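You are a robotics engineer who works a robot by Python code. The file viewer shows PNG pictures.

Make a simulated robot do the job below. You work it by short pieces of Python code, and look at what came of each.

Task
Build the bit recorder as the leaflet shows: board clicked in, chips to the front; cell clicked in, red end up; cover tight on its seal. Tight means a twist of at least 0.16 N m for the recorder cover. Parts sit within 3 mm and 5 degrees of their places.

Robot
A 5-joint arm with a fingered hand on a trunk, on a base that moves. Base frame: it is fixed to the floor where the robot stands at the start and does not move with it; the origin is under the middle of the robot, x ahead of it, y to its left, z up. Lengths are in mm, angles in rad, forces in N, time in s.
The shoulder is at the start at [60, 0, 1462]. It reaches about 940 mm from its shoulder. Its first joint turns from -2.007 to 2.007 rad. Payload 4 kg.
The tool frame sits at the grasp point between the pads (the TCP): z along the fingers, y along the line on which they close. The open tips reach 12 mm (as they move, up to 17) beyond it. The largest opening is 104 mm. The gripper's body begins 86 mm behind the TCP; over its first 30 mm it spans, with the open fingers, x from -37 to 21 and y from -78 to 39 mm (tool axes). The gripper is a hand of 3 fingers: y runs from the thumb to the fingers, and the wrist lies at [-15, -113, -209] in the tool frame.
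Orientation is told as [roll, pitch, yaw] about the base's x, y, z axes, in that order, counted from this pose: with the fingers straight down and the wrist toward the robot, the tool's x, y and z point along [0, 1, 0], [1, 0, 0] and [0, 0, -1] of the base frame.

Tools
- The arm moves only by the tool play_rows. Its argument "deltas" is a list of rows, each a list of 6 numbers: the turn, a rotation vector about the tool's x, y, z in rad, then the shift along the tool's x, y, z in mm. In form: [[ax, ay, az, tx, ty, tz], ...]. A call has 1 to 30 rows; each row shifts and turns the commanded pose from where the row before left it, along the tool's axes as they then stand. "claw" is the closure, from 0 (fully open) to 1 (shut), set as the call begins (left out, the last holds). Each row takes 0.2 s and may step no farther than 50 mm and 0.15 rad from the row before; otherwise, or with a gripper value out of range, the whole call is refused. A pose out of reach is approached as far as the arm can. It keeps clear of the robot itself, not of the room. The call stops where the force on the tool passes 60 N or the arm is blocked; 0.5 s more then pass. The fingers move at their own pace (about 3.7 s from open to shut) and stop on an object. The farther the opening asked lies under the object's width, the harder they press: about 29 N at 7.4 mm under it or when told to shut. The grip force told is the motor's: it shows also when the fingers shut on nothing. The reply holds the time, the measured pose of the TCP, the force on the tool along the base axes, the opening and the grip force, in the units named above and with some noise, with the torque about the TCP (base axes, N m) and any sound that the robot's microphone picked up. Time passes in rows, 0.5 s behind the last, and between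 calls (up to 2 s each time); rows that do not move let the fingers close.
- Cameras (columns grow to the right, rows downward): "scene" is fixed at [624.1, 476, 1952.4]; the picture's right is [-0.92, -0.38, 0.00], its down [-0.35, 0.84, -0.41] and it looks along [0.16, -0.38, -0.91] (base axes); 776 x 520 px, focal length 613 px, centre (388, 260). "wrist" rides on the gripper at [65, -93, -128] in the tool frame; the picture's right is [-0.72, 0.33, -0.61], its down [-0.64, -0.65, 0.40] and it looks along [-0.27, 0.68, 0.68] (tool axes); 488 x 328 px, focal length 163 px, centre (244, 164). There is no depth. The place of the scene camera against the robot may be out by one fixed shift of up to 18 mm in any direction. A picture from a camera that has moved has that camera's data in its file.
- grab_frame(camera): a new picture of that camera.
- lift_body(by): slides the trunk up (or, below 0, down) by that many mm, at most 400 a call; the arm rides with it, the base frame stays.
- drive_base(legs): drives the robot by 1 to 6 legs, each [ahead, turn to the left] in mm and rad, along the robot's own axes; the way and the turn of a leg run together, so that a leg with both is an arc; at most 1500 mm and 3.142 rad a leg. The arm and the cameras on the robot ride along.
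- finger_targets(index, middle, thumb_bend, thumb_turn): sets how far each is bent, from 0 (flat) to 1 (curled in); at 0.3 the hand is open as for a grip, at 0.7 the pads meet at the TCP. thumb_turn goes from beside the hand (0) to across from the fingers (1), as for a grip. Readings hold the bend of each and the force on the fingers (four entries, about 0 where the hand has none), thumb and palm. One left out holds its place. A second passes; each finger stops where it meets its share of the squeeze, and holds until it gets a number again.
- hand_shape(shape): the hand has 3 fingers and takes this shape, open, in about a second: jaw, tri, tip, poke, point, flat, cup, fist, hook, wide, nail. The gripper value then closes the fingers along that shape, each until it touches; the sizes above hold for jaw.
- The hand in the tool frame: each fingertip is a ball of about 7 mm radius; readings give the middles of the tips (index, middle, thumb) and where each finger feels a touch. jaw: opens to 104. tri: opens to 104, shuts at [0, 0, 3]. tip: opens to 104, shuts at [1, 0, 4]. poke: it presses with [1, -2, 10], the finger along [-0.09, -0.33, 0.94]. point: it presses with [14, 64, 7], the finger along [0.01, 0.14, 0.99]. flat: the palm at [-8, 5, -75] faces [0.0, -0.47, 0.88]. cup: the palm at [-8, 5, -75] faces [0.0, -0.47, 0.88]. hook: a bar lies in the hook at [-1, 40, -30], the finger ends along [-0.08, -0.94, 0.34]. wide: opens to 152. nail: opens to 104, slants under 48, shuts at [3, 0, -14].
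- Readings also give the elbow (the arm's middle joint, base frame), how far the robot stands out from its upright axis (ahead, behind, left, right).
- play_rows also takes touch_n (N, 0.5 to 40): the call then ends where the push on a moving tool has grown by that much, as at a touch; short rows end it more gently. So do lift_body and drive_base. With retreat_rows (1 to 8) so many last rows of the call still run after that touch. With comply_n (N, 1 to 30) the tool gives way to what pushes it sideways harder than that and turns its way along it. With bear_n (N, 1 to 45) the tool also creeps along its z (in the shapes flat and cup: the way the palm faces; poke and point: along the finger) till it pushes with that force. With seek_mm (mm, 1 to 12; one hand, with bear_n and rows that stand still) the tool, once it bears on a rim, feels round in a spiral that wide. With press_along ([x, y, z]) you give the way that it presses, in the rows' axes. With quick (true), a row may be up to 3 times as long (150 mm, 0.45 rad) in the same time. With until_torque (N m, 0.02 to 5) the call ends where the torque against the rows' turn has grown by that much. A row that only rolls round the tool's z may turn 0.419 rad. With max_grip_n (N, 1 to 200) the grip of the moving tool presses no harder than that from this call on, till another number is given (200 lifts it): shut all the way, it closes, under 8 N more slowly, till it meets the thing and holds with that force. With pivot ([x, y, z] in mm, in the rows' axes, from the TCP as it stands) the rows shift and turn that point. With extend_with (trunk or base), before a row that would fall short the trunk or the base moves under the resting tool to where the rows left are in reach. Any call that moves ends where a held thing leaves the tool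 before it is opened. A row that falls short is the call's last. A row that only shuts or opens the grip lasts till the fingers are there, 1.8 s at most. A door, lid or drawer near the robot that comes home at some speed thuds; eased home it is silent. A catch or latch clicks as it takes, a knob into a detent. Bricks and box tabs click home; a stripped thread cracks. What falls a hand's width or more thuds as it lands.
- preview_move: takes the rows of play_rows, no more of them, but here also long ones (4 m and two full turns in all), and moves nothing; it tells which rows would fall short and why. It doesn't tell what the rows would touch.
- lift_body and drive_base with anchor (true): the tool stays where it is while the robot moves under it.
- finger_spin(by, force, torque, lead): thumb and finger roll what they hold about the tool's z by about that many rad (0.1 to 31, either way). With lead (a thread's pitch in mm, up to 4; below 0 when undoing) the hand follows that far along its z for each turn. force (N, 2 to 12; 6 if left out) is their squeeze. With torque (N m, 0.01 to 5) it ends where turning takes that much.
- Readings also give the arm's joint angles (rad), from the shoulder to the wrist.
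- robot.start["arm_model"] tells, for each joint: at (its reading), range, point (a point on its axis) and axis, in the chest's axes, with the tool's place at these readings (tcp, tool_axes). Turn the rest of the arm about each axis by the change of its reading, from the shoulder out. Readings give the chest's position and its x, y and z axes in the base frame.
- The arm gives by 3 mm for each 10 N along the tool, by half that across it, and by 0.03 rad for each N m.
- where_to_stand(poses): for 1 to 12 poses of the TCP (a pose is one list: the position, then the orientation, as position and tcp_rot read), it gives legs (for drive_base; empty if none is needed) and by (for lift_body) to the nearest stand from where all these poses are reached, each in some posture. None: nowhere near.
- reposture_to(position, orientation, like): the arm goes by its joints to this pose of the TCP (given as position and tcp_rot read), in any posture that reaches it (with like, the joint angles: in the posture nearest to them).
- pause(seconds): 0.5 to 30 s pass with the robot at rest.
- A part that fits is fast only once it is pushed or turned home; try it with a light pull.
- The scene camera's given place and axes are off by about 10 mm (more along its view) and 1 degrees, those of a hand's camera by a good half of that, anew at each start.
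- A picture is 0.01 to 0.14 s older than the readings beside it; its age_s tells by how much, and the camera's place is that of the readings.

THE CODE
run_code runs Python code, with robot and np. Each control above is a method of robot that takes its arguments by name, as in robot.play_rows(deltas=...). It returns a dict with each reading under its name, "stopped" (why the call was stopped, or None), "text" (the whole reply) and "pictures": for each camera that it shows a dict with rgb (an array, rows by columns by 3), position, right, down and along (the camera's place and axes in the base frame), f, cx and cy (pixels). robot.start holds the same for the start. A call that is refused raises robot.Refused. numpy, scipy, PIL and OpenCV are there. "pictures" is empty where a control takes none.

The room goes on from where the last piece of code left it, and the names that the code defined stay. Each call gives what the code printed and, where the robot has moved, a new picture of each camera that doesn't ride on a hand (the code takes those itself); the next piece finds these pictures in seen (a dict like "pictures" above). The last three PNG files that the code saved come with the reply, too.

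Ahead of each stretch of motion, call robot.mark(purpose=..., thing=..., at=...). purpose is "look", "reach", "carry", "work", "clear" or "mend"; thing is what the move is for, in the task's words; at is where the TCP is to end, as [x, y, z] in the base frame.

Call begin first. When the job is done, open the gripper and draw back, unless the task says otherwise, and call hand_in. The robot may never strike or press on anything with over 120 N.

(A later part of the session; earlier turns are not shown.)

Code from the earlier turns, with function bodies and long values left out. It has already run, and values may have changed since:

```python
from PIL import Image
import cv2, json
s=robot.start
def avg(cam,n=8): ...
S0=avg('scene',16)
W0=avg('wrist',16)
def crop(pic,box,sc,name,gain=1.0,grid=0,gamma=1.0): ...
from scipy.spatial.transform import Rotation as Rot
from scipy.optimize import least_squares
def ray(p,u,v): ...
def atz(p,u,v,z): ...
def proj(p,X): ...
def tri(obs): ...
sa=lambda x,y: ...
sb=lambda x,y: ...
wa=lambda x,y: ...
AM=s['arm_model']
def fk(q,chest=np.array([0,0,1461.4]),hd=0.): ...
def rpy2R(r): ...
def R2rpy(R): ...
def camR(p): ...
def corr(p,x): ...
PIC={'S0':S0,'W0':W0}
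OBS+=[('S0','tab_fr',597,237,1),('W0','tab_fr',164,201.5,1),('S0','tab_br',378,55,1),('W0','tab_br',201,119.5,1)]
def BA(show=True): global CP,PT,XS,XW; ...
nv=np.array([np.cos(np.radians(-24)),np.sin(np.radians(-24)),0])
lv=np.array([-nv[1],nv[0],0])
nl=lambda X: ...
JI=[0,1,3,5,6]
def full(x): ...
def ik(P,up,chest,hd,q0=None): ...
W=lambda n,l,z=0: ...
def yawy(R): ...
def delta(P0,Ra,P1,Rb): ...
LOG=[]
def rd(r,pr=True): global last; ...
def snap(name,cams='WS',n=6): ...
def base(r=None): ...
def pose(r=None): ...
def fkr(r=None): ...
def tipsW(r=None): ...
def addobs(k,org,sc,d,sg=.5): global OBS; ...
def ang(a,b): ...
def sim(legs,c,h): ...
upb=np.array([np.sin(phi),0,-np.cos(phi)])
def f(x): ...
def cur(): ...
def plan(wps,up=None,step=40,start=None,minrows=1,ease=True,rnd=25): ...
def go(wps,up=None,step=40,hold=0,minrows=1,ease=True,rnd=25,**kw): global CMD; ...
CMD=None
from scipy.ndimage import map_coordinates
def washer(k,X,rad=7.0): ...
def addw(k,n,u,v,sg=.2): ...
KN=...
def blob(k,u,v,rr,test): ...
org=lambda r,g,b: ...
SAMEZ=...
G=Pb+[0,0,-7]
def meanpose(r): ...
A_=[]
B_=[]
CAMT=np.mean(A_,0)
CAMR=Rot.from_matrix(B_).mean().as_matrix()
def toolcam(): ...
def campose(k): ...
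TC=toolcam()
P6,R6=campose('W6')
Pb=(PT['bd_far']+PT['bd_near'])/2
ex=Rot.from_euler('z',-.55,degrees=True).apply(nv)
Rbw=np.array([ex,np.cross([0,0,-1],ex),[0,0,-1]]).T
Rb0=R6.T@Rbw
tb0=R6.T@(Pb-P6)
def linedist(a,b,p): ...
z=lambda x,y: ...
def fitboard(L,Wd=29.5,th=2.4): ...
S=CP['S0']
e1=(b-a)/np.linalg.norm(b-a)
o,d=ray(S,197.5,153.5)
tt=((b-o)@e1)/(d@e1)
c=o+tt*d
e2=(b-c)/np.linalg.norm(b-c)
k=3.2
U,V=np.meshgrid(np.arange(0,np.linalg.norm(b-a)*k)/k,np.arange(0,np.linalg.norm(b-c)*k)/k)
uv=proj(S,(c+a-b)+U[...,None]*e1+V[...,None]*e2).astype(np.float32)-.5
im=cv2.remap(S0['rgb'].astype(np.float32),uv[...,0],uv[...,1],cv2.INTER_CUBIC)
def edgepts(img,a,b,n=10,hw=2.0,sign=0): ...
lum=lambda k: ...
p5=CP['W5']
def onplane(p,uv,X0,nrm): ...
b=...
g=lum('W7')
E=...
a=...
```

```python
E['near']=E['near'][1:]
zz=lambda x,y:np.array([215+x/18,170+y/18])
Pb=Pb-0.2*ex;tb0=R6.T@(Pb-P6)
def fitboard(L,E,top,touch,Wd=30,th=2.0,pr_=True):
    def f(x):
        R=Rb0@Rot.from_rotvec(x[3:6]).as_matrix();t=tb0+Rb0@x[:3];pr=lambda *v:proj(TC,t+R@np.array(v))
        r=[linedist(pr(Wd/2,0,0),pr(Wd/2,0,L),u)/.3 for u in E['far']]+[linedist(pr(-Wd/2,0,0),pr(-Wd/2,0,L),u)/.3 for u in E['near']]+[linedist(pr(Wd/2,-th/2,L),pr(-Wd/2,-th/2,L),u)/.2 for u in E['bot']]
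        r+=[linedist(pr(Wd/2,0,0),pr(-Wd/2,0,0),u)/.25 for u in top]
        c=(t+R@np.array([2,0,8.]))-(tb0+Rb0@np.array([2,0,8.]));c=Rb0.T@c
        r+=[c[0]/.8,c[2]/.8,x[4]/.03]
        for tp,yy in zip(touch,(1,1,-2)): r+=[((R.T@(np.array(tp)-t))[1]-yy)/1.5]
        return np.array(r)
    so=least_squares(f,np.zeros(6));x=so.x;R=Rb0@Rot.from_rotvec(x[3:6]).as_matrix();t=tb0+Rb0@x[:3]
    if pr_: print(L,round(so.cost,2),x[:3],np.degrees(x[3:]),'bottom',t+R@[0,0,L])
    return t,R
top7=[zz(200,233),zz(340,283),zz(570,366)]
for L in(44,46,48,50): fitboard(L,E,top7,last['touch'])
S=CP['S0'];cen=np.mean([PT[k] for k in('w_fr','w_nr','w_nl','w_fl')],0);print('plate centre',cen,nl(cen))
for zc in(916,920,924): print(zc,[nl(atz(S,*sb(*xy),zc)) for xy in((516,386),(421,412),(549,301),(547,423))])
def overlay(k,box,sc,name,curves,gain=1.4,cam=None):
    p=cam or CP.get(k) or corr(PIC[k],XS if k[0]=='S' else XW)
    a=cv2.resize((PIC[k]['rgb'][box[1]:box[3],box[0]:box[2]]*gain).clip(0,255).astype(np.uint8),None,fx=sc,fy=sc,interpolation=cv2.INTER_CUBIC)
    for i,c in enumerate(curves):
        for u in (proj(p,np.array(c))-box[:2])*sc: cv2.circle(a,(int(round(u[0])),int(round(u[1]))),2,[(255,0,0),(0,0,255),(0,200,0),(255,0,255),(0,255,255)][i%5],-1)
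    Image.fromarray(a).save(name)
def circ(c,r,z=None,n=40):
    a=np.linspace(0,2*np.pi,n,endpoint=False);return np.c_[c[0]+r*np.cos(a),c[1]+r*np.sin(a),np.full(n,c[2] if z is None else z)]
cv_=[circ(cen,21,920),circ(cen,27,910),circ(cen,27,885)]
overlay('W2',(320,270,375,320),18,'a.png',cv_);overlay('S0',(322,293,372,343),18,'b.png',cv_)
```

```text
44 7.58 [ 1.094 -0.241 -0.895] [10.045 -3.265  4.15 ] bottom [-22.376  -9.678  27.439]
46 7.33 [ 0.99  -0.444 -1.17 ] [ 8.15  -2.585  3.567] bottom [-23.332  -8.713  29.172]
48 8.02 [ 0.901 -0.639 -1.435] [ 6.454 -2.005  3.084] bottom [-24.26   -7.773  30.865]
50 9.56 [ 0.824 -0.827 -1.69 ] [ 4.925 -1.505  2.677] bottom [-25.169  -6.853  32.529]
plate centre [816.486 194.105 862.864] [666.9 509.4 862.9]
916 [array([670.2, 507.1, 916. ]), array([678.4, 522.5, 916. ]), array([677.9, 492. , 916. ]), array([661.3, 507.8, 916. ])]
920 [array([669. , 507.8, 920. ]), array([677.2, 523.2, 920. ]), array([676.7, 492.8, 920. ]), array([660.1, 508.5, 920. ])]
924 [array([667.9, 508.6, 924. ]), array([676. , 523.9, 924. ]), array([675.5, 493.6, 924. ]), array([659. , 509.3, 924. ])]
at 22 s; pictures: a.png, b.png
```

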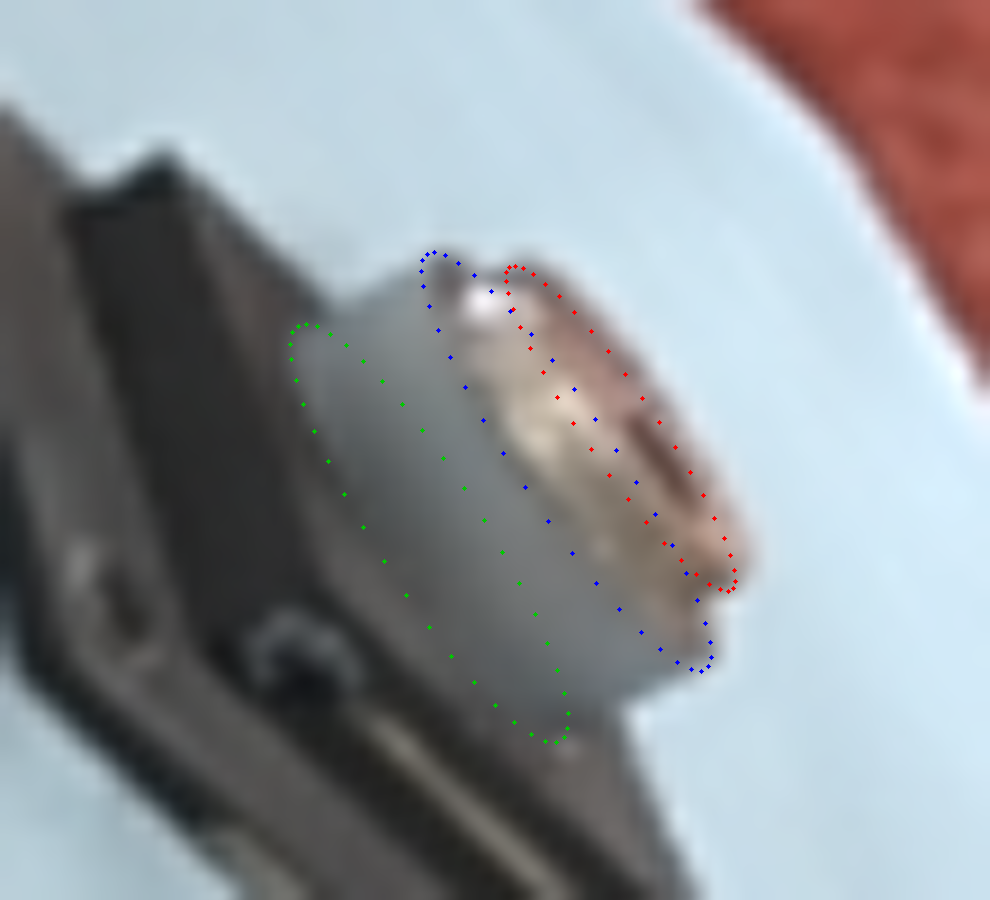

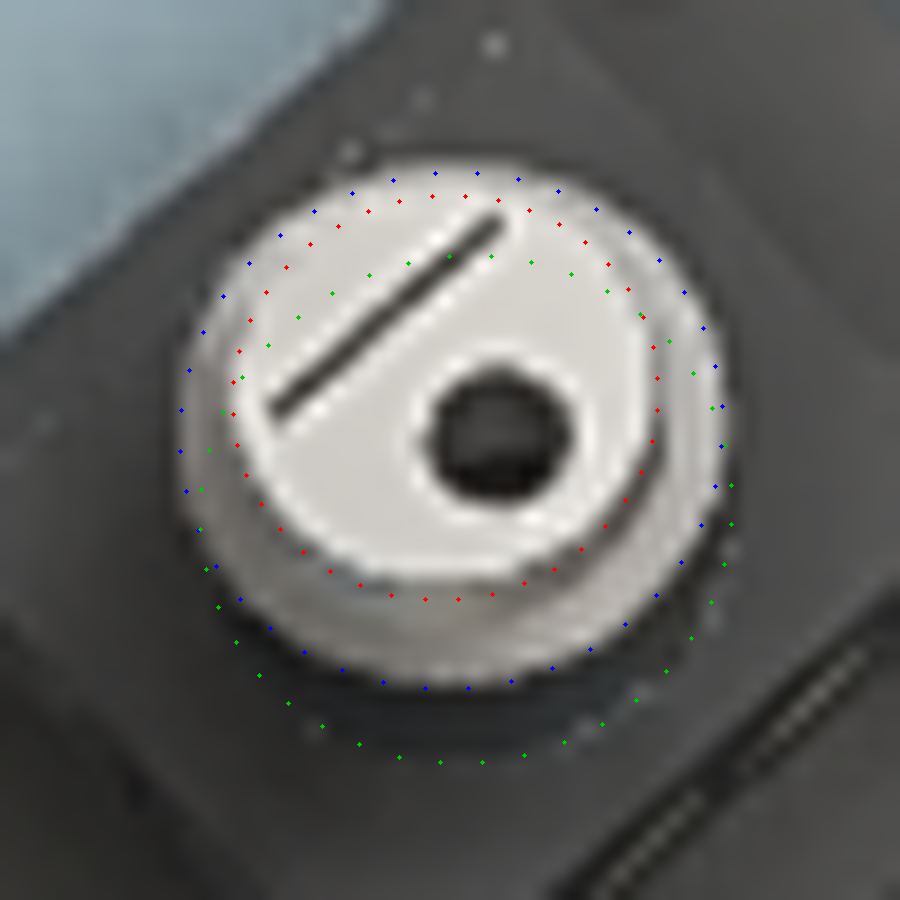

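```python
LB=46.5;tb,Rb=fitboard(LB,E,top7,last['touch'])
upB=-Rb[:,2];botB=tb+Rb@[0,0,LB]
SL=W(676,508.5,923)
Rwant=np.array([np.cross(ex,[0,0,-1]),ex,[0,0,-1]]).T@Rb.T
Pins=SL-Rwant@botB;print(Pins,nl(Pins),R2rpy(Rwant))
c0,h0=base();dh=np.radians(102-24)-h0
def byaw(R): v=R@Rb[:,1];return np.degrees(np.arctan2(v[1],v[0]))+24
for nn in(70,90,110):
    def f(x):
        c,h=sim([[x[0],dh],[x[1],0]],c0,h0);ch=np.r_[c,c0[2]]
        q,e=ik(Pins,upB,ch,h);return [byaw(fk(q,ch,h)[1])+.55,(ch@nv-nn)/10]
    x=least_squares(f,[-400,-450],diff_step=1e-3).x
    legs=[[x[0],dh],[x[1],0]];c,h=sim(legs,c0,h0);ch=np.r_[c,c0[2]];print(legs,nl(ch),ik(Pins,upB,ch,h))
    for nm,P in(('cover',W(666,77,880)),('rec',W(668,508,1010)),('rec',W(668,508,915))): print(nm,ik(P,[0,0,-1],ch,h))
    if nn==90: legsB=legs
rel=Rot.from_euler('z',-h0).apply(cur()[0]-c0)
for a,b in((.25,0),(.5,0),(.75,0),(1,0),(1,.5),(1,1)):
    c,h=sim([[legsB[0][0]*a,dh*a],[legsB[1][0]*b,0]],c0,h0);print(nl(np.r_[c,0]),nl(np.r_[c,c0[2]]+Rot.from_euler('z',h).apply(rel)))
```

```text
46.5 7.42 [ 0.967 -0.493 -1.237] [ 7.709 -2.432  3.438] bottom [-23.566  -8.476  29.599]
[827.363 188.598 961.645] [679.1 508.8 961.6] [ 0.668 -0.139 -0.373]
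[[np.float64(-522.1629672414687), np.float64(0.9632272734000074)], [np.float64(-462.97877890696134), 0]] [  70.   -90.9 1288.7] (array([ 1.108,  1.412,  0.   ,  0.881,  0.   , -0.155,  0.814]), np.float64(3.1925605872998e-13))
cover (array([ 1.627,  1.139,  0.   ,  1.576,  0.   , -0.22 , -0.   ]), np.float64(1.8759863594653405e-11))
rec (array([1.074, 1.562, 0.   , 0.215, 0.   , 0.708, 0.002]), np.float64(5.856890476568828))
rec (array([1.075, 1.699, 0.   , 0.215, 0.   , 0.55 , 0.005]), np.float64(19.51991869080454))
[[np.float64(-470.818880711119), np.float64(0.9632272734000074)], [np.float64(-495.32329280503166), 0]] [  90.   -75.  1288.7] (array([ 1.108,  1.327,  0.   ,  1.07 ,  0.   , -0.258,  0.814]), np.float64(5.229091775124583e-13))
cover (array([ 1.648,  1.108,  0.   ,  1.668,  0.   , -0.28 , -0.   ]), np.float64(3.32226500307795e-13))
rec (array([ 1.073,  1.328,  0.   ,  0.675,  0.   ,  0.492, -0.   ]), np.float64(2.4845496438687547e-13))
rec (array([ 1.073,  1.618,  0.   ,  0.375,  0.   ,  0.503, -0.   ]), np.float64(3.711645394349273e-13))
[[np.float64(-419.4747941808676), np.float64(0.9632272734000074)], [np.float64(-527.6678067032245), 0]] [ 110.   -59.1 1288.7] (array([ 1.108,  1.259,  0.   ,  1.225,  0.   , -0.346,  0.814]), np.float64(5.770212837472578e-13))
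cover (array([ 1.671,  1.08 ,  0.   ,  1.754,  0.   , -0.338, -0.   ]), np.float64(2.8483158757130986e-13))
rec (array([ 1.072,  1.203,  0.   ,  0.927,  0.   ,  0.365, -0.   ]), np.float64(3.890400393592277e-13))
rec (array([ 1.072,  1.423,  0.   ,  0.773,  0.   ,  0.299, -0.   ]), np.float64(3.7132684312489984e-13))
[ 39.3 751.    0. ] [651.6 382.3 926.4]
[ -5.7 642.5   0. ] [677.  430.5 926.4]
[-23.4 526.4   0. ] [690.1 483.3 926.4]
[-13.  409.5   0. ] [690.2 537.8 926.4]
[ 38.5 167.2   0. ] [741.7 295.5 926.4]
[ 90. -75.   0.] [793.2  53.3 926.4]
at 22 s; pictures: none, as the robot has not moved
```

```python
def f(x):
    c,h=sim([x],c0,h0);ch=np.r_[c,c0[2]]
    q,e=ik(Pins,upB,ch,h);return [byaw(fk(q,ch,h)[1])+.55,(ch@nv-108)/10]
x=least_squares(f,[-1000,1.5],diff_step=1e-3,x_scale=[100,.1]).x
legsB=[x.tolist()];c,h=sim(legsB,c0,h0);ch=np.r_[c,c0[2]];print(legsB,nl(ch),np.degrees(h)+24,ik(Pins,upB,ch,h))
out=[]
for a in np.linspace(0,1,9):
    c,h=sim([x*a],c0,h0);print(nl(np.r_[c,0]),nl(np.r_[c,c0[2]]+Rot.from_euler('z',h).apply(rel)));out.append(circ(np.r_[c,0],326))
print([nl(atz(CP['W1'],u,v,0)) for u,v in((0,0),(0,100),(0,200),(0,328),(100,328),(200,328))])
overlay('W1',(0,0,488,328),2,'a.png',out)
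```

```text
[[-1006.6168451865201, 1.5059381635197129]] [ 108.   -68.5 1288.7] 133.0950434996473 (array([ 1.65 ,  1.368,  0.   ,  0.976,  0.   , -0.206,  0.814]), np.float64(3.099308319384394e-13))
[108.7 845.6   0. ] [615.5 341.5 926.4]
[ 31.7 746.4   0. ] [623.9 346.  926.4]
[-25.3 634.4   0. ] [631.3 351.9 926.4]
[-60.4 513.8   0. ] [637.5 359.2 926.4]
[-72.3 388.7   0. ] [642.2 367.4 926.4]
[-60.6 263.6   0. ] [645.2 376.4 926.4]
[-25.7 142.9   0. ] [646.6 385.8 926.4]
[31.2 30.9  0. ] [646.1 395.3 926.4]
[108.  -68.5   0. ] [643.9 404.5 926.4]
[array([-1014.3,  3617.2,     0. ]), array([-388.8, 1804.7,    0. ]), array([-126. , 1043.3,    0. ]), array([ 48.1, 538.7,   0. ]), array([329.5, 455.6,   0. ]), array([811.2, 313.5,   0. ])]
at 22 s; pictures: a.png
```

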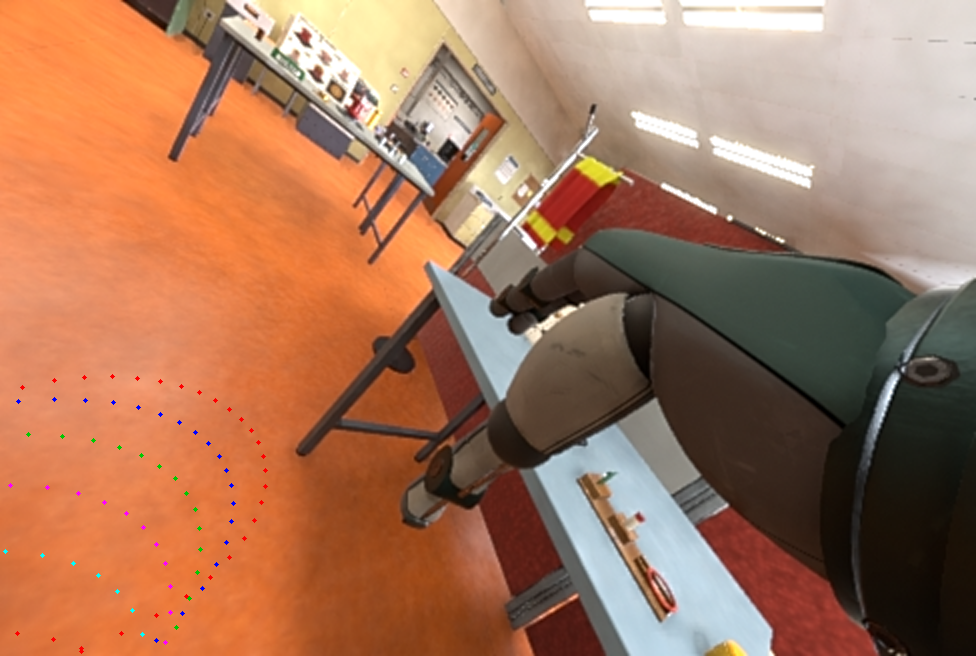

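```python
robot.mark(purpose='carry',thing='board',at=Pins.tolist())
go([np.r_[CMD[0][:2],1000]],upB,step=25)
r=rd(robot.drive_base(legs=legsB));CMD=None
ch,h=base();print(nl(ch),np.degrees(h)+24);q,e=ik(Pins,upB,ch,h);print(q,e,byaw(fk(q,ch,h)[1]))
print(last['fingertips'],last['finger forces'])
snap('8')
crop(PIC['W8'],(0,0,488,328),2.4,'a.png',1.3,20)
crop(PIC['W8'],(150,130,290,270),8,'b.png',1.3,10)
crop(PIC['S8'],(360,245,450,335),11,'c.png',1.5,10)
```

```text
t 22.8 stop None P [ 700.5   61.6 1000.9] nl [ 614.9  341.2 1000.9] rot [0.669, -0.14, -1.964] F [-0.1, 0.0, -0.1] M [0.01, 0.03, -0.03] w 2.5 gf 24.2
  extra {'touch': [[5.9, -1.3, 3.2], [-13.3, -2.3, 2.8], [-0.1, -5.9, 0.6]], "joints allow a turn about the tool's z of": [0.0, 0.0]}
  rows 4 aim [ 700.339   61.049 1000.   ] err [-0.04   0.03   1.554] rot err [-0.001 -0.001 -0.001] chest z 1288.7
t 27.3 stop stopped in leg 1: the held thing left the tool; the commanded pose is now the measured one P [743.8  87.9 998.1] nl [643.7 382.8 998.1] rot [0.666, -0.141, -1.042] F [-0.4, -0.6, -0.4] M [-0.01, -0.02, -0.02] w 4.1 gf 24.2
  extra {'heard': 'thud', 'stopped in leg 1': 'the held thing left the tool; the commanded pose is now the measured one'}
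[ -65.3  285.8 1288.8] 99.54688539929204
[ 1.57   1.257  0.     1.231  0.    -0.35   0.814] 3.149217048285981e-13 -29.499796241955472
[[3.6, -1.7, 0.8], [-12.3, -1.2, 0.0], [-3.7, -6.8, -1.5]] [0.0, 0.0, 0.0, 0.0, 0.0, 0.0]
at 27 s; pictures: scene, a.png, b.png, c.png
```

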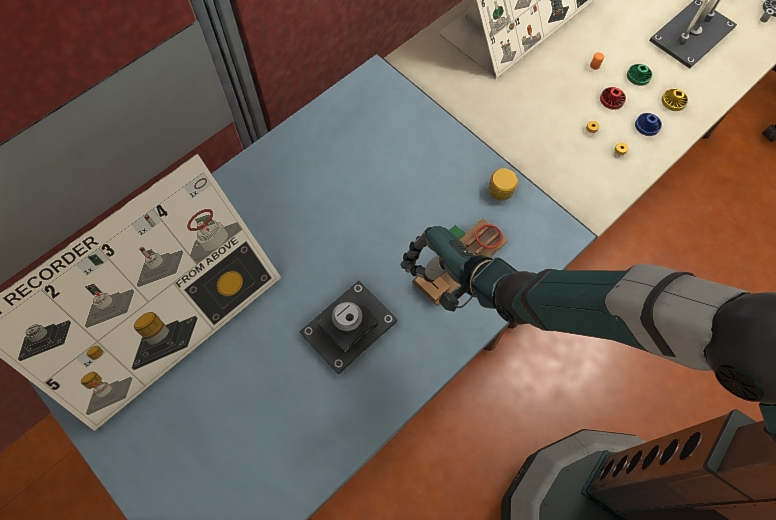

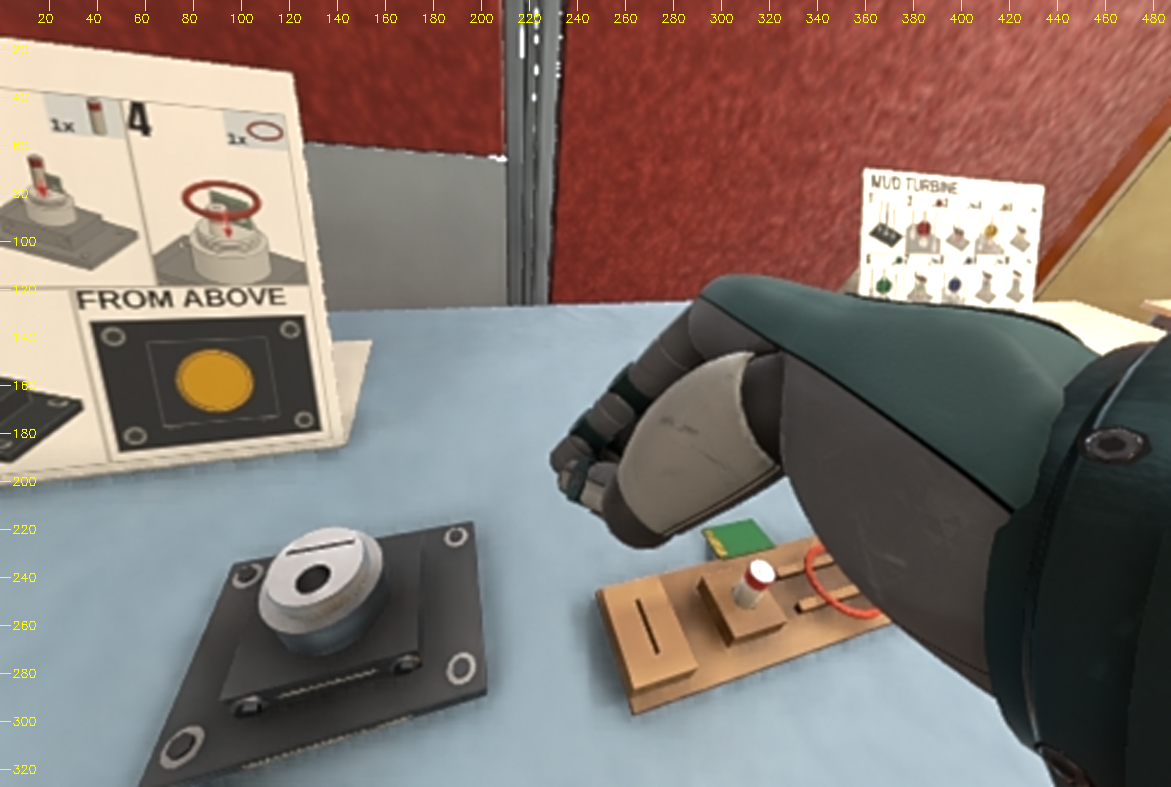

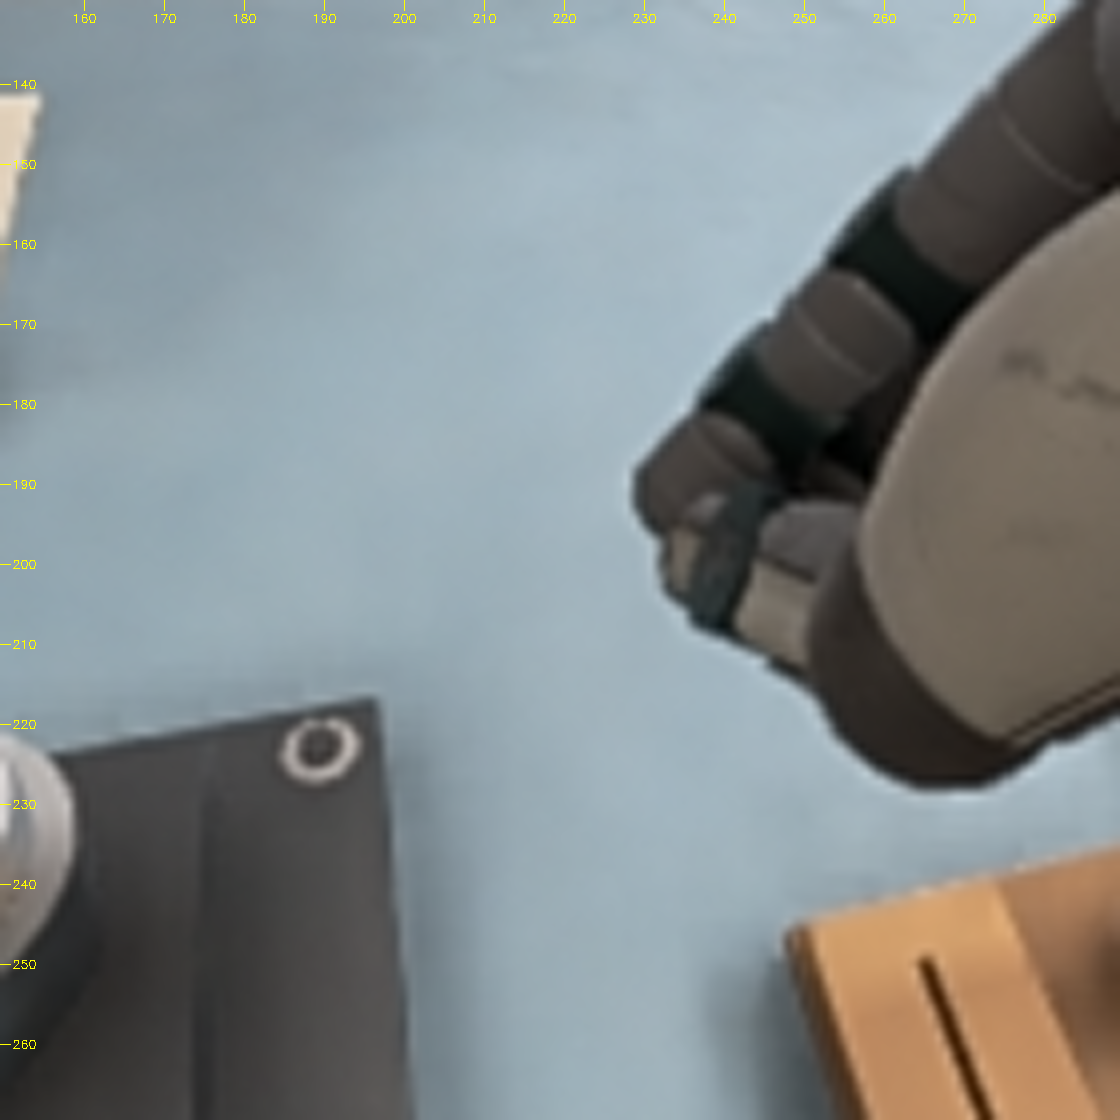

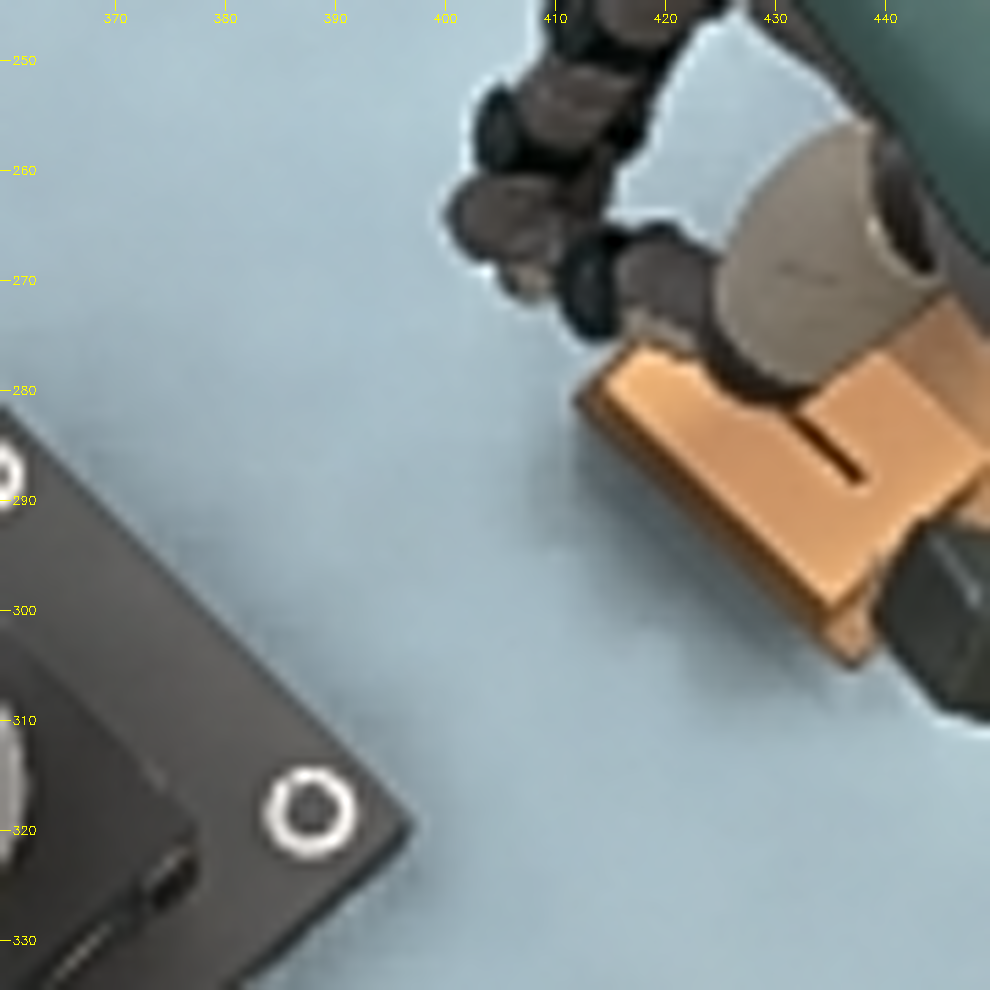

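```python
crop(PIC['W8'],(240,200,380,305),8,'a.png',1.3,10)
crop(PIC['S8'],(435,210,485,255),20,'b.png',1.3,10)
crop(PIC['W8'],(55,205,210,328),7,'c.png',1.3,10)
for r_ in LOG[-4:]: print(r_['time_s'],r_['fingertips'],r_['finger forces'],r_['bend'])
```

```text
20.1 [[4.7, 1.6, 3.0], [-14.5, 2.7, 3.3], [0.2, -10.7, 1.1]] [11.5, 11.0, 0.0, 0.0, 17.5, 0.1] [0.71, 0.71, 0.64, 1.0]
21.6 [[4.5, 3.2, 2.4], [-13.0, 1.3, 2.9], [-0.1, -11.0, 0.5]] [12.3, 6.3, 0.1, 0.0, 18.5, 0.0] [0.71, 0.71, 0.64, 1.0]
22.8 [[4.5, 3.2, 2.4], [-13.0, 1.3, 2.9], [-0.1, -11.0, 0.5]] [13.2, 6.7, 0.0, 0.0, 20.0, 0.1] [0.71, 0.71, 0.63, 1.0]
27.3 [[3.6, -1.7, 0.8], [-12.3, -1.2, 0.0], [-3.7, -6.8, -1.5]] [0.0, 0.0, 0.0, 0.0, 0.0, 0.0] [0.73, 0.72, 0.62, 1.0]
at 27 s; pictures: a.png, b.png, c.png
```

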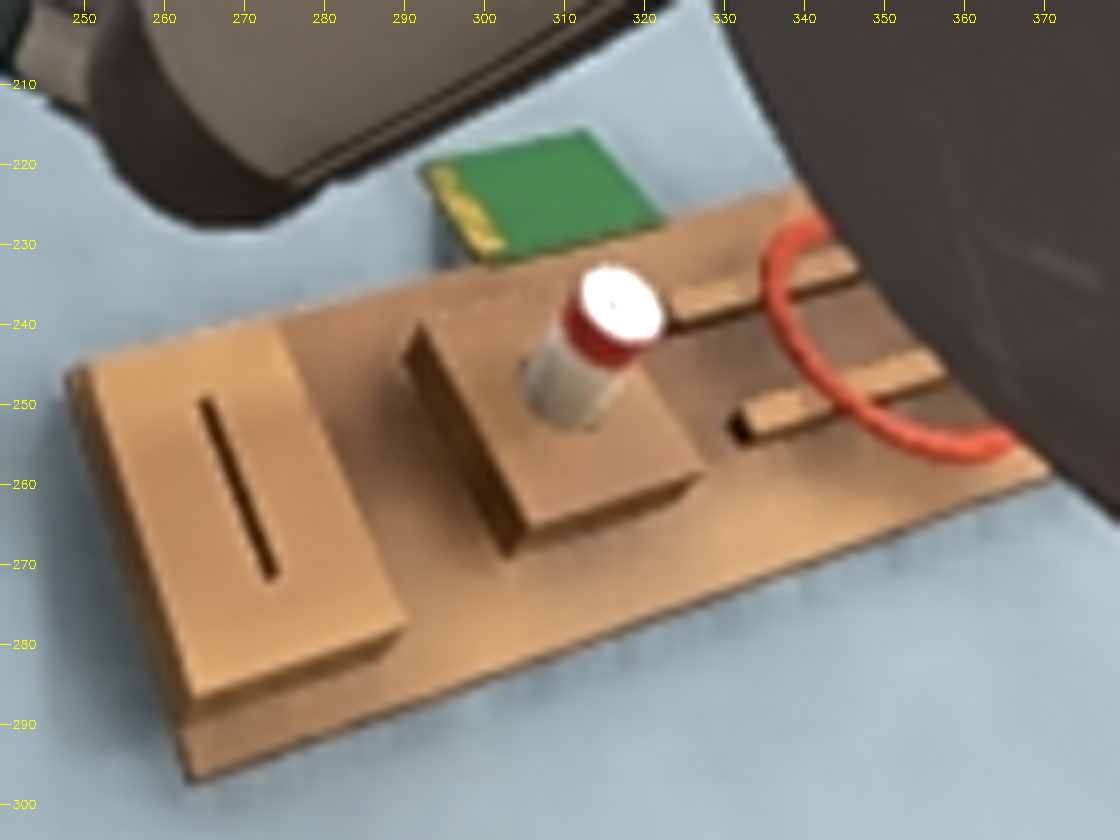

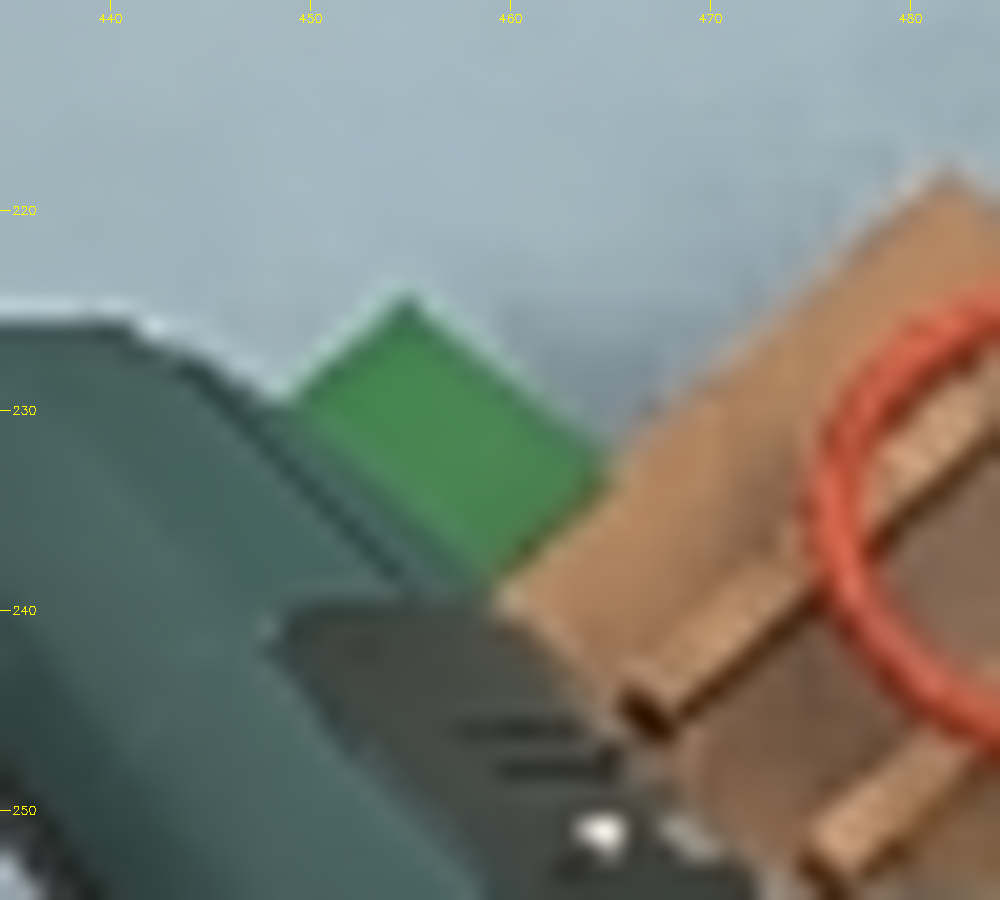

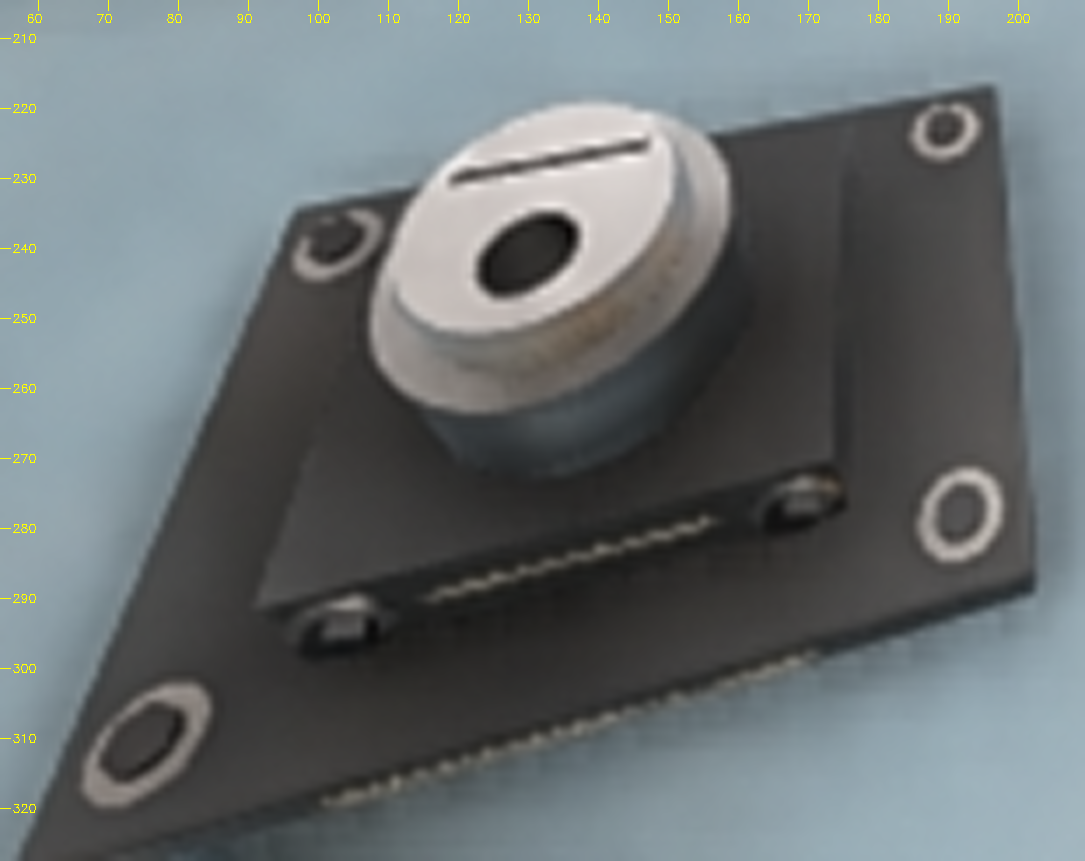

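```python
for n,xy in dict(w_fr=(945,131),w_nr=(961,514),w_nl=(146,744)).items(): addw('W8',n,55+xy[0]/7,205+xy[1]/7,.3)
addobs('W8',(55,205),7,dict(pl_fr=(996,85),pl_nr=(1038,572),pl_fl=(296,209),bk_nr=(833,461),bk_nl=(254,607),slotL=(449,181,.3),slotR=(649,144,.3),hole=(528,254,.25)))
addobs('S0',(322,293),18,dict(slotL=(272,414,.3),slotR=(501,219,.3),hole=(498,437,.2)))
addobs('W8',(240,200),8,dict(bb_fl=(88,366),bb_fr=(272,323),bb_nr=(412,622),bb_nl=(192,697),cb_fl=(421,321),cb_nl=(529,527),cb_nr=(707,470),celltop=(619,304),tr_nl=(192,780)))
addobs('S0',(405,210),10,dict(tr_nl=(326,955)))
addobs('W8',(240,200),8,dict(fb=(583,128)));addobs('S8',(435,210),20,dict(fb=(409,295)))
SAMEZ+=[['slotL','slotR','hole'],['tr_nl','tr_nr']]
BA()
p=CP['W8'];w8=lambda x,y:(240+x/8,200+y/8)
for zz_ in(852,854): print(zz_,[nl(atz(p,*w8(*xy),zz_)) for xy in((417,166),(583,128),(668,222),(480,265))],[nl(atz(CP['S8'],435+x/20,210+y/20,zz_)) for x,y in((409,295),(612,468),(490,588),(290,400))])
print([ (k,nl(PT[k])) for k in('tr_fr','tr_nr','tr_nl','bb_fl','bb_fr','bb_nl','cb_fl','cb_nr','slotL','slotR','hole','celltop','ring','pl_nr','pl_fr')])
print([nl(atz(p,*w8(*xy),854)) for xy in((300,308),(450,270),(700,212),(790,187))])
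```

```text
W8 w_fr [190.04  223.533] (190.0, 223.71428571428572) 6.223676993988336
W8 w_nr [192.309 278.391] (192.28571428571428, 278.42857142857144) 6.347813950955157
W8 w_nl [ 75.694 311.046] (75.85714285714286, 311.2857142857143) 6.533017575296263
cost 65.05286523689406 XS [ -0.556  10.834 -10.423  -0.007   0.004   0.013] XW [-2.043  4.951  2.482 -0.004  0.017 -0.009] sdW [0.856 0.804 0.919 0.002 0.002 0.001]
bb_fl [734.9  66.  868.9] [0.7 0.7 1.1] S0:0.4 W3:0.5 W4:0.4 W5:0.4 W7:0.3 W8:0.6
bb_fr [717.6  30.2 868.9] [0.7 0.7 1.1] S0:0.5 W0:0.2 W1:1.0 W3:0.3 W5:0.5 W8:0.4
bb_nl [684.5  88.7 868.9] [0.7 0.6 1.1] S0:0.2 W0:0.7 W1:0.2 W3:0.7 W4:0.3 W7:0.5 W8:0.3
bb_nr [667.6  52.8 868.9] [0.8 0.7 1.1] S0:0.3 W0:0.4 W1:0.6 W3:0.4 W8:0.6
bd_far [715.2  54.5 903.1] [0.7 0.7 1.1] S0:0.1 W0:0.4 W1:0.6 W3:0.0 W5:0.4
bd_near [689.   67.5 903.1] [0.7 0.7 1.1] S0:0.4 W0:0.4 W3:0.6 W5:0.1
bk_fl [868.4 213.4 883.3] [1.3 1.6 1.6] S0:0.4 W2:0.3
bk_nr [768.2 169.1 883.3] [0.9 0.9 1.6] S0:0.6 W2:0.1 W8:0.1
cb_fl [697.9   6.  868.9] [0.7 0.8 1.1] S0:0.3 W3:0.5 W4:0.5 W8:0.2
cb_nl [662.8  21.7 868.9] [0.7 0.7 1.1] S0:0.2 W0:0.7 W1:0.1 W3:0.2 W8:0.6
cb_nr [645.6 -13.5 868.9] [0.7 0.7 1.1] S0:0.3 W0:0.2 W1:0.4 W8:0.1
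celltop [672.   -3.6 902.5] [0.8 0.8 1.3] S0:0.6 W0:0.2 W1:0.4 W8:0.1
cover [ 640.6 -201.5  887.5] [2.1 2.5 3.3] S0:0.1 W0:0.1
fb [704.  -87.3 846.2] [1.1 3.3 4.7] W8:0.2 S8:0.3
hole [811.2 195.3 922.5] [0.9 0.8 1.4] W8:0.1 S0:0.1
peg [ 538.6 -615.9  844.7] [1.7 5.2 3.9] S0:0.1 W3:0.5 W4:0.2
pl_fl [898.7 236.9 858.9] [1.1 1.  1.4] S0:0.2 W2:0.2 W8:0.3
pl_fr [835.5 102.5 858.9] [0.9 0.8 1.4] S0:0.5 W0:0.4 W3:0.2 W4:0.3 W8:0.2
pl_nr [737.3 147.7 858.9] [0.8 0.7 1.4] S0:0.4 W3:0.2 W4:0.4 W8:0.5
ring [631.7 -77.4 866.1] [2.  1.4 2.2] S0:0.2 W0:0.4 W1:0.2
slotL [832.8 201.9 922.5] [1.  0.8 1.4] W8:0.1 S0:0.2
slotR [820.  174.1 922.5] [0.9 0.8 1.4] W8:0.1 S0:0.1
tab_br [1014.5 -436.3  850.3] [2.8 3.2 2.5] S0:0.4 W0:0.9 W1:0.4 W4:0.3 W3:0.2
tab_fr [ 430.5 -165.9  850.3] [1.8 2.2 2.5] S0:0.7 W0:0.7
tr_fr [ 656.7 -117.2  853.7] [1.  1.  1.4] S0:0.1 W0:0.2 W3:0.3
tr_nl [678.1  92.2 853.7] [0.8 0.8 1.4] W8:0.1 S0:0.3
tr_nr [593.7 -88.1 853.7] [1.1 0.8 1.4] S0:0.2 W0:0.1 W1:0.2
w_fl [883.1 231.  861.8] [1.  0.9 1.3] S0:0.0 W2:0.2
w_fr [830.2 118.7 861.8] [0.8 0.7 1.3] S0:0.1 W3:0.1 W4:0.1 W8:0.2
w_nl [806.7 266.5 861.8] [0.9 0.8 1.3] S0:0.1 W2:0.4 W8:0.2
w_nr [754.1 154.  861.8] [0.7 0.7 1.3] S0:0.1 W3:0.1 W4:0.4 W8:0.2
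[('S0', [-0.4, 1.1]), ('S0', [1.1, 0.3]), ('S0', [-0.1, -0.4]), ('W0', [0.4, -0.2]), ('W0', [0.3, -0.0]), ('S1', [0.7, -0.1]), ('S1', [1.6, -0.0]), ('W4', [1.0, 0.8]), ('W4', [2.0, 0.4])]
852 [array([676.6, 259.8, 852. ]), array([675.9, 211.6, 852. ]), array([648.3, 207.6, 852. ]), array([650.2, 259.1, 852. ])] [array([676.5, 208.8, 852. ]), array([648.9, 208.5, 852. ]), array([648.3, 227. , 852. ]), array([676.8, 226.1, 852. ])]
854 [array([675.5, 261.1, 854. ]), array([674.9, 213.2, 854. ]), array([647.4, 209.3, 854. ]), array([649.3, 260.4, 854. ])] [array([676. , 209.7, 854. ]), array([648.4, 209.3, 854. ]), array([647.8, 227.9, 854. ]), array([676.2, 226.9, 854. ])]
[('tr_fr', array([647.6, 160. , 853.7])), ('tr_nr', array([578.2, 161. , 853.7])), ('tr_nl', array([582. , 360. , 853.7])), ('bb_fl', array([644.6, 359.2, 868.9])), ('bb_fr', array([643.3, 319.5, 868.9])), ('bb_nl', array([589.3, 359.4, 868.9])), ('cb_fl', array([635.1, 289.3, 868.9])), ('cb_nr', array([595.3, 250.2, 868.9])), ('slotL', array([678.7, 523.2, 922.5])), ('slotR', array([678.3, 492.6, 922.5])), ('hole', array([661.6, 508.3, 922.5])), ('celltop', array([615.4, 270. , 902.5])), ('ring', array([608.5, 186.2, 866.1])), ('pl_nr', array([613.5, 434.8, 858.9])), ('pl_fr', array([721.6, 433.4, 858.9]))]
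[array([650.6, 305.4, 854. ]), array([650. , 267.9, 854. ]), array([647.7, 199.6, 854. ]), array([647.7, 172. , 854. ])]
at 27 s; pictures: none, as the robot has not moved
```

```python
def proj(p,X):
    d=np.asarray(X,float)-p['position']; z=d@p['along'];x=(d@p['right'])/z;y=(d@p['down'])/z
    k=1+p.get('k1',0)*(x*x+y*y)
    return np.stack([p['cx']+p['f']*x*k,p['cy']+p['f']*y*k],-1)
def ray(p,u,v):
    x0=(u-p['cx'])/p['f'];y0=(v-p['cy'])/p['f'];x,y=x0,y0
    for i in range(6): k=1+p.get('k1',0)*(x*x+y*y);x,y=x0/k,y0/k
    d=np.asarray(p['along'])+np.asarray(p['right'])*x+np.asarray(p['down'])*y
    return np.asarray(p['position'],float),d/np.linalg.norm(d)
def corr(p,x):
    if '_R' not in p: p['_R']=camR(p)
    R=p['_R'];q=dict(p);q.pop('_R');q['position']=np.asarray(p['position'])+R@x[:3]
    R2=R@Rot.from_rotvec(x[3:6]).as_matrix();q['right'],q['down'],q['along']=R2.T
    if len(x)>6: q['f']=p['f']*(1+x[6]);q['k1']=x[7]
    return q
def BA(show=True,sf=.01):
    global XS,XW,PT,CP,TC
    names=sorted({o[1] for o in OBS if len({p[0] for p in OBS if p[1]==o[1]})>1})
    wp=[k for k in PIC if k[0]=='W' and any(o[0]==k for o in OBS)];nw=len(wp)
    X0=[PT[n] if n in PT else tri([(PIC[o[0]],o[2],o[3]) for o in OBS if o[1]==n])[0] for n in names]
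    G={}
    for k,n,u,v,sg in OBS:
        if n in names: G.setdefault(k if k[0]=='W' else 'S0',[]).append((names.index(n),u,v,sg))
    G={k:np.array(v) for k,v in G.items()}
    def un(x):
        cp={k:corr(PIC[k],x[8:16]+np.r_[x[16+6*i:22+6*i],0,0]) for i,k in enumerate(wp)};cp['S0']=corr(PIC['S0'],x[:8])
        return cp,x[16+6*nw:].reshape(-1,3)
    def f(x):
        cp,pt=un(x);r=[x[:3]/14,x[3:6]/.015,x[6:8]/sf,x[8:11]/5,x[11:14]/.009,x[14:16]/sf,(x[16:16+6*nw].reshape(-1,6)/np.array([.6,.6,.6,.0015,.0015,.0015])).ravel()]
        for k,g in G.items(): r.append(((proj(cp[k],pt[g[:,0].astype(int)])-g[:,1:3])/g[:,3:]).ravel())
        for k,X,u,v,sg in KN: r.append((proj(cp[k if k[0]=='W' else 'S0'],X)-[u,v])/sg)
        for g in SAMEZ:
            z=np.array([pt[names.index(n)][2] for n in g if n in names])
            if len(z): r.append((z-z.mean())/.2)
        return np.concatenate(r)
    x0=np.r_[XS[:6],0,0,XW[:6],0,0,np.zeros(6*nw),np.ravel(X0)]
    sol=least_squares(f,x0,x_scale='jac',loss='soft_l1',f_scale=1.5);XS,XW=sol.x[:8],sol.x[8:16];CP,pt=un(sol.x);PT=dict(zip(names,pt));TC=toolcam()
    sd=np.sqrt(np.diag(np.linalg.inv(sol.jac.T@sol.jac)))
    print('cost',round(sol.cost,1),'XS',XS,'XW',XW,'sdW',sd[8:16])
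    if show:
        for i,n in enumerate(names):
            if show is True or n in show: print(n,nl(PT[n]),sd[16+6*nw+3*i:19+6*nw+3*i].round(1),' '.join('%s:%.1f'%(o[0],np.linalg.norm(proj(cam(o[0]),PT[n])-o[2:4])) for o in OBS if o[1]==n))
def cam(k): return CP['S0'] if k[0]=='S' else CP[k] if k in CP else corr(PIC[k],XW)
BA(['slotL','slotR','hole','celltop','bb_fl','tr_nl','tab_fr','w_nr','ring'])
for k,a,b in(('S0',(400,433),(520,312)),('W3',(300,225),(293,320)),('W4',(333,220),(337,320))):
    im=PIC[k]['rgb'];e=edgepts(im[...,2],a,b,8,4);print(k,np.array([nl(atz(cam(k),*u,850))[:2] for u in e]).T)
```

```text
cost 50.2 XS [-0.173 11.439 -7.447 -0.007  0.004  0.012 -0.002 -0.006] XW [-1.552  5.01   1.923 -0.005  0.016 -0.009  0.002  0.   ] sdW [0.925 0.865 1.724 0.002 0.002 0.002 0.004 0.002]
bb_fl [644.2 359.3 869. ] [0.7 0.8 1.2] S0:0.4 W3:0.5 W4:0.4 W5:0.3 W7:0.3 W8:0.5
celltop [615.2 270.1 902.5] [0.8 0.9 1.4] S0:0.6 W0:0.2 W1:0.3 W8:0.1
hole [661.1 508.5 922.7] [0.9 1.  1.5] W8:0.1 S0:0.1
ring [608.4 186.2 866.2] [2.  1.5 2.3] S0:0.2 W0:0.4 W1:0.3
slotL [678.1 523.3 922.8] [1.  1.  1.5] W8:0.1 S0:0.3
slotR [677.7 492.7 922.8] [1.  1.  1.5] W8:0.1 S0:0.1
tab_fr [460.7  23.4 850.2] [1.8 2.3 2.6] S0:0.7 W0:0.7
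tr_nl [581.7 360.1 853.7] [0.8 0.9 1.5] W8:0.1 S0:0.2
w_nr [625.8 447.5 862.1] [0.8 0.9 1.5] S0:0.1 W3:0.1 W4:0.4 W8:0.2
S0 [[466.8 466.9 467.4 467.1 465.9 463.7 465.7 465.4]
 [576.7 533.9 490.1 445.4 399.6 352.8 304.8 255.7]]
W3 [[465.6 466.  466.7 467.7 468.1 468.  468.4 467.9]
 [192.5 230.9 265.1 295.8 323.3 348.1 370.8 391.3]]
W4 [[466.  466.9 467.2 467.8 467.6 468.4 468.7 468.6]
 [264.3 289.8 312.1 332.  349.5 365.7 380.1 393.1]]
at 27 s; pictures: none, as the robot has not moved
```

```python
AX=np.array(AM['tool_axes'])@np.array(AM['axis'][6]);AX/=np.linalg.norm(AX);print(AX)
HZ=np.array([0,AX[2],-AX[1]])
def Rdrag(az):
    a=np.radians(az-24);hv=np.array([np.cos(a),np.sin(a),0]);dn=np.array([0,0,-1.])
    return np.array([np.cross(hv,dn),hv,dn]).T@np.array([np.cross(HZ,AX),HZ,AX])
def ik6(P,R,chest,hd,q0=None):
    if q0 is None:
        d=Rot.from_euler('z',-hd).apply(P-chest)-[60,0,0];x0=[-np.arctan2(d[1],d[0]),1.1,1.2,0.5,0]
    else: x0=np.array(q0)[JI]
    def f(x):
        p,R2=fk(full(x),chest,hd);return np.r_[p-P,300*Rot.from_matrix(R.T@R2).as_rotvec()]
    so=least_squares(f,x0);return full(so.x),np.sqrt(2*so.cost)
chB=W(110,-64,1140);hB=np.radians(104-24);tip=np.array([-2,100,-14.])
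for n_,l_,az in((662,234,48),(690,300,35),(685,397,15),(580,397,-10),(470,385,-33)):
    R=Rdrag(az);print('drag',ik6(W(n_,l_,859)-R@tip,R,chB,hB))
q,e=ik(W(458,385,851),[0,1,0],chB,hB,[1,1.2,0,1.8,0,-2,0]);print('pinch',q,e)
for z_ in(1100,1060):
    q,e=ik(W(458,385,851),[0,1,0],W(110,-64,z_),hB,[1,1.2,0,1.8,0,-2,0]);print('pinch',z_,q,e)
q,e=ik(Pins,upB,chB,hB);print('ins',q,e,byaw(fk(q,chB,hB)[1]));q,e=ik(Pins,upb,chB,hB);print('ins ideal',q,e,yawy(fk(q,chB,hB)[1]))
for nm,P in(('cover',W(666,77,880)),('rec',W(668,508,1010)),('rec',W(668,508,915))): print(nm,ik(P,[0,0,-1],chB,hB))
c0,h0=base()
def f(x):
    c,h=sim([[x[0],x[1]],[x[0],hB-h0-x[1]]],c0,h0);return c-chB[:2]
x=least_squares(f,[-200,.5]).x;legs=[[x[0],x[1]],[x[0],hB-h0-x[1]]];print(legs)
```

```text
[-0.     0.602  0.799]
drag (array([ 1.474,  0.834,  0.   ,  1.427,  0.   ,  0.88 , -0.497]), np.float64(0.00828765740108197))
drag (array([ 1.373,  0.961,  0.   ,  1.181,  0.   ,  0.999, -0.168]), np.float64(0.009952179924273481))
drag (array([1.208, 1.115, 0.   , 0.881, 0.   , 1.145, 0.346]), np.float64(0.012328463397455023))
drag (array([1.067, 0.869, 0.   , 1.36 , 0.   , 0.913, 0.923]), np.float64(0.014011984533637762))
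drag (array([0.913, 0.707, 0.   , 1.672, 0.   , 0.763, 1.478]), np.float64(0.014163587190136226))
pinch [ 1.02   1.597  0.     1.691  0.    -2.363  0.   ] 1.4273943323680415e-13
pinch 1100 [ 1.02   1.48   0.     1.817  0.    -2.371  0.   ] 2.0642152307771058e-13
pinch 1060 [ 1.02   1.362  0.     1.93   0.    -2.367  0.   ] 2.306310560170324e-13
ins [ 1.139  0.945  0.     1.357  0.    -0.164  0.814] 1.423123917971321e-13 -0.33336612270548116
ins ideal [1.14  0.956 0.    1.26  0.    0.058 0.879] 4.719579491715649e-13 0.7417050080771332
cover (array([ 1.697,  0.705,  0.   ,  1.896,  0.   , -0.106, -0.   ]), np.float64(2.5980715511349413e-13))
rec (array([ 1.103,  1.003,  0.   ,  0.875,  0.   ,  0.618, -0.   ]), np.float64(3.196513475366419e-13))
rec (array([ 1.103,  1.128,  0.   ,  0.914,  0.   ,  0.454, -0.   ]), np.float64(2.422069186820136e-12))
[[np.float64(-197.86219272469023), np.float64(0.5569136172547151)], [np.float64(-197.86219272469023), np.float64(-0.4791921055037285)]]
at 27 s; pictures: none, as the robot has not moved
```

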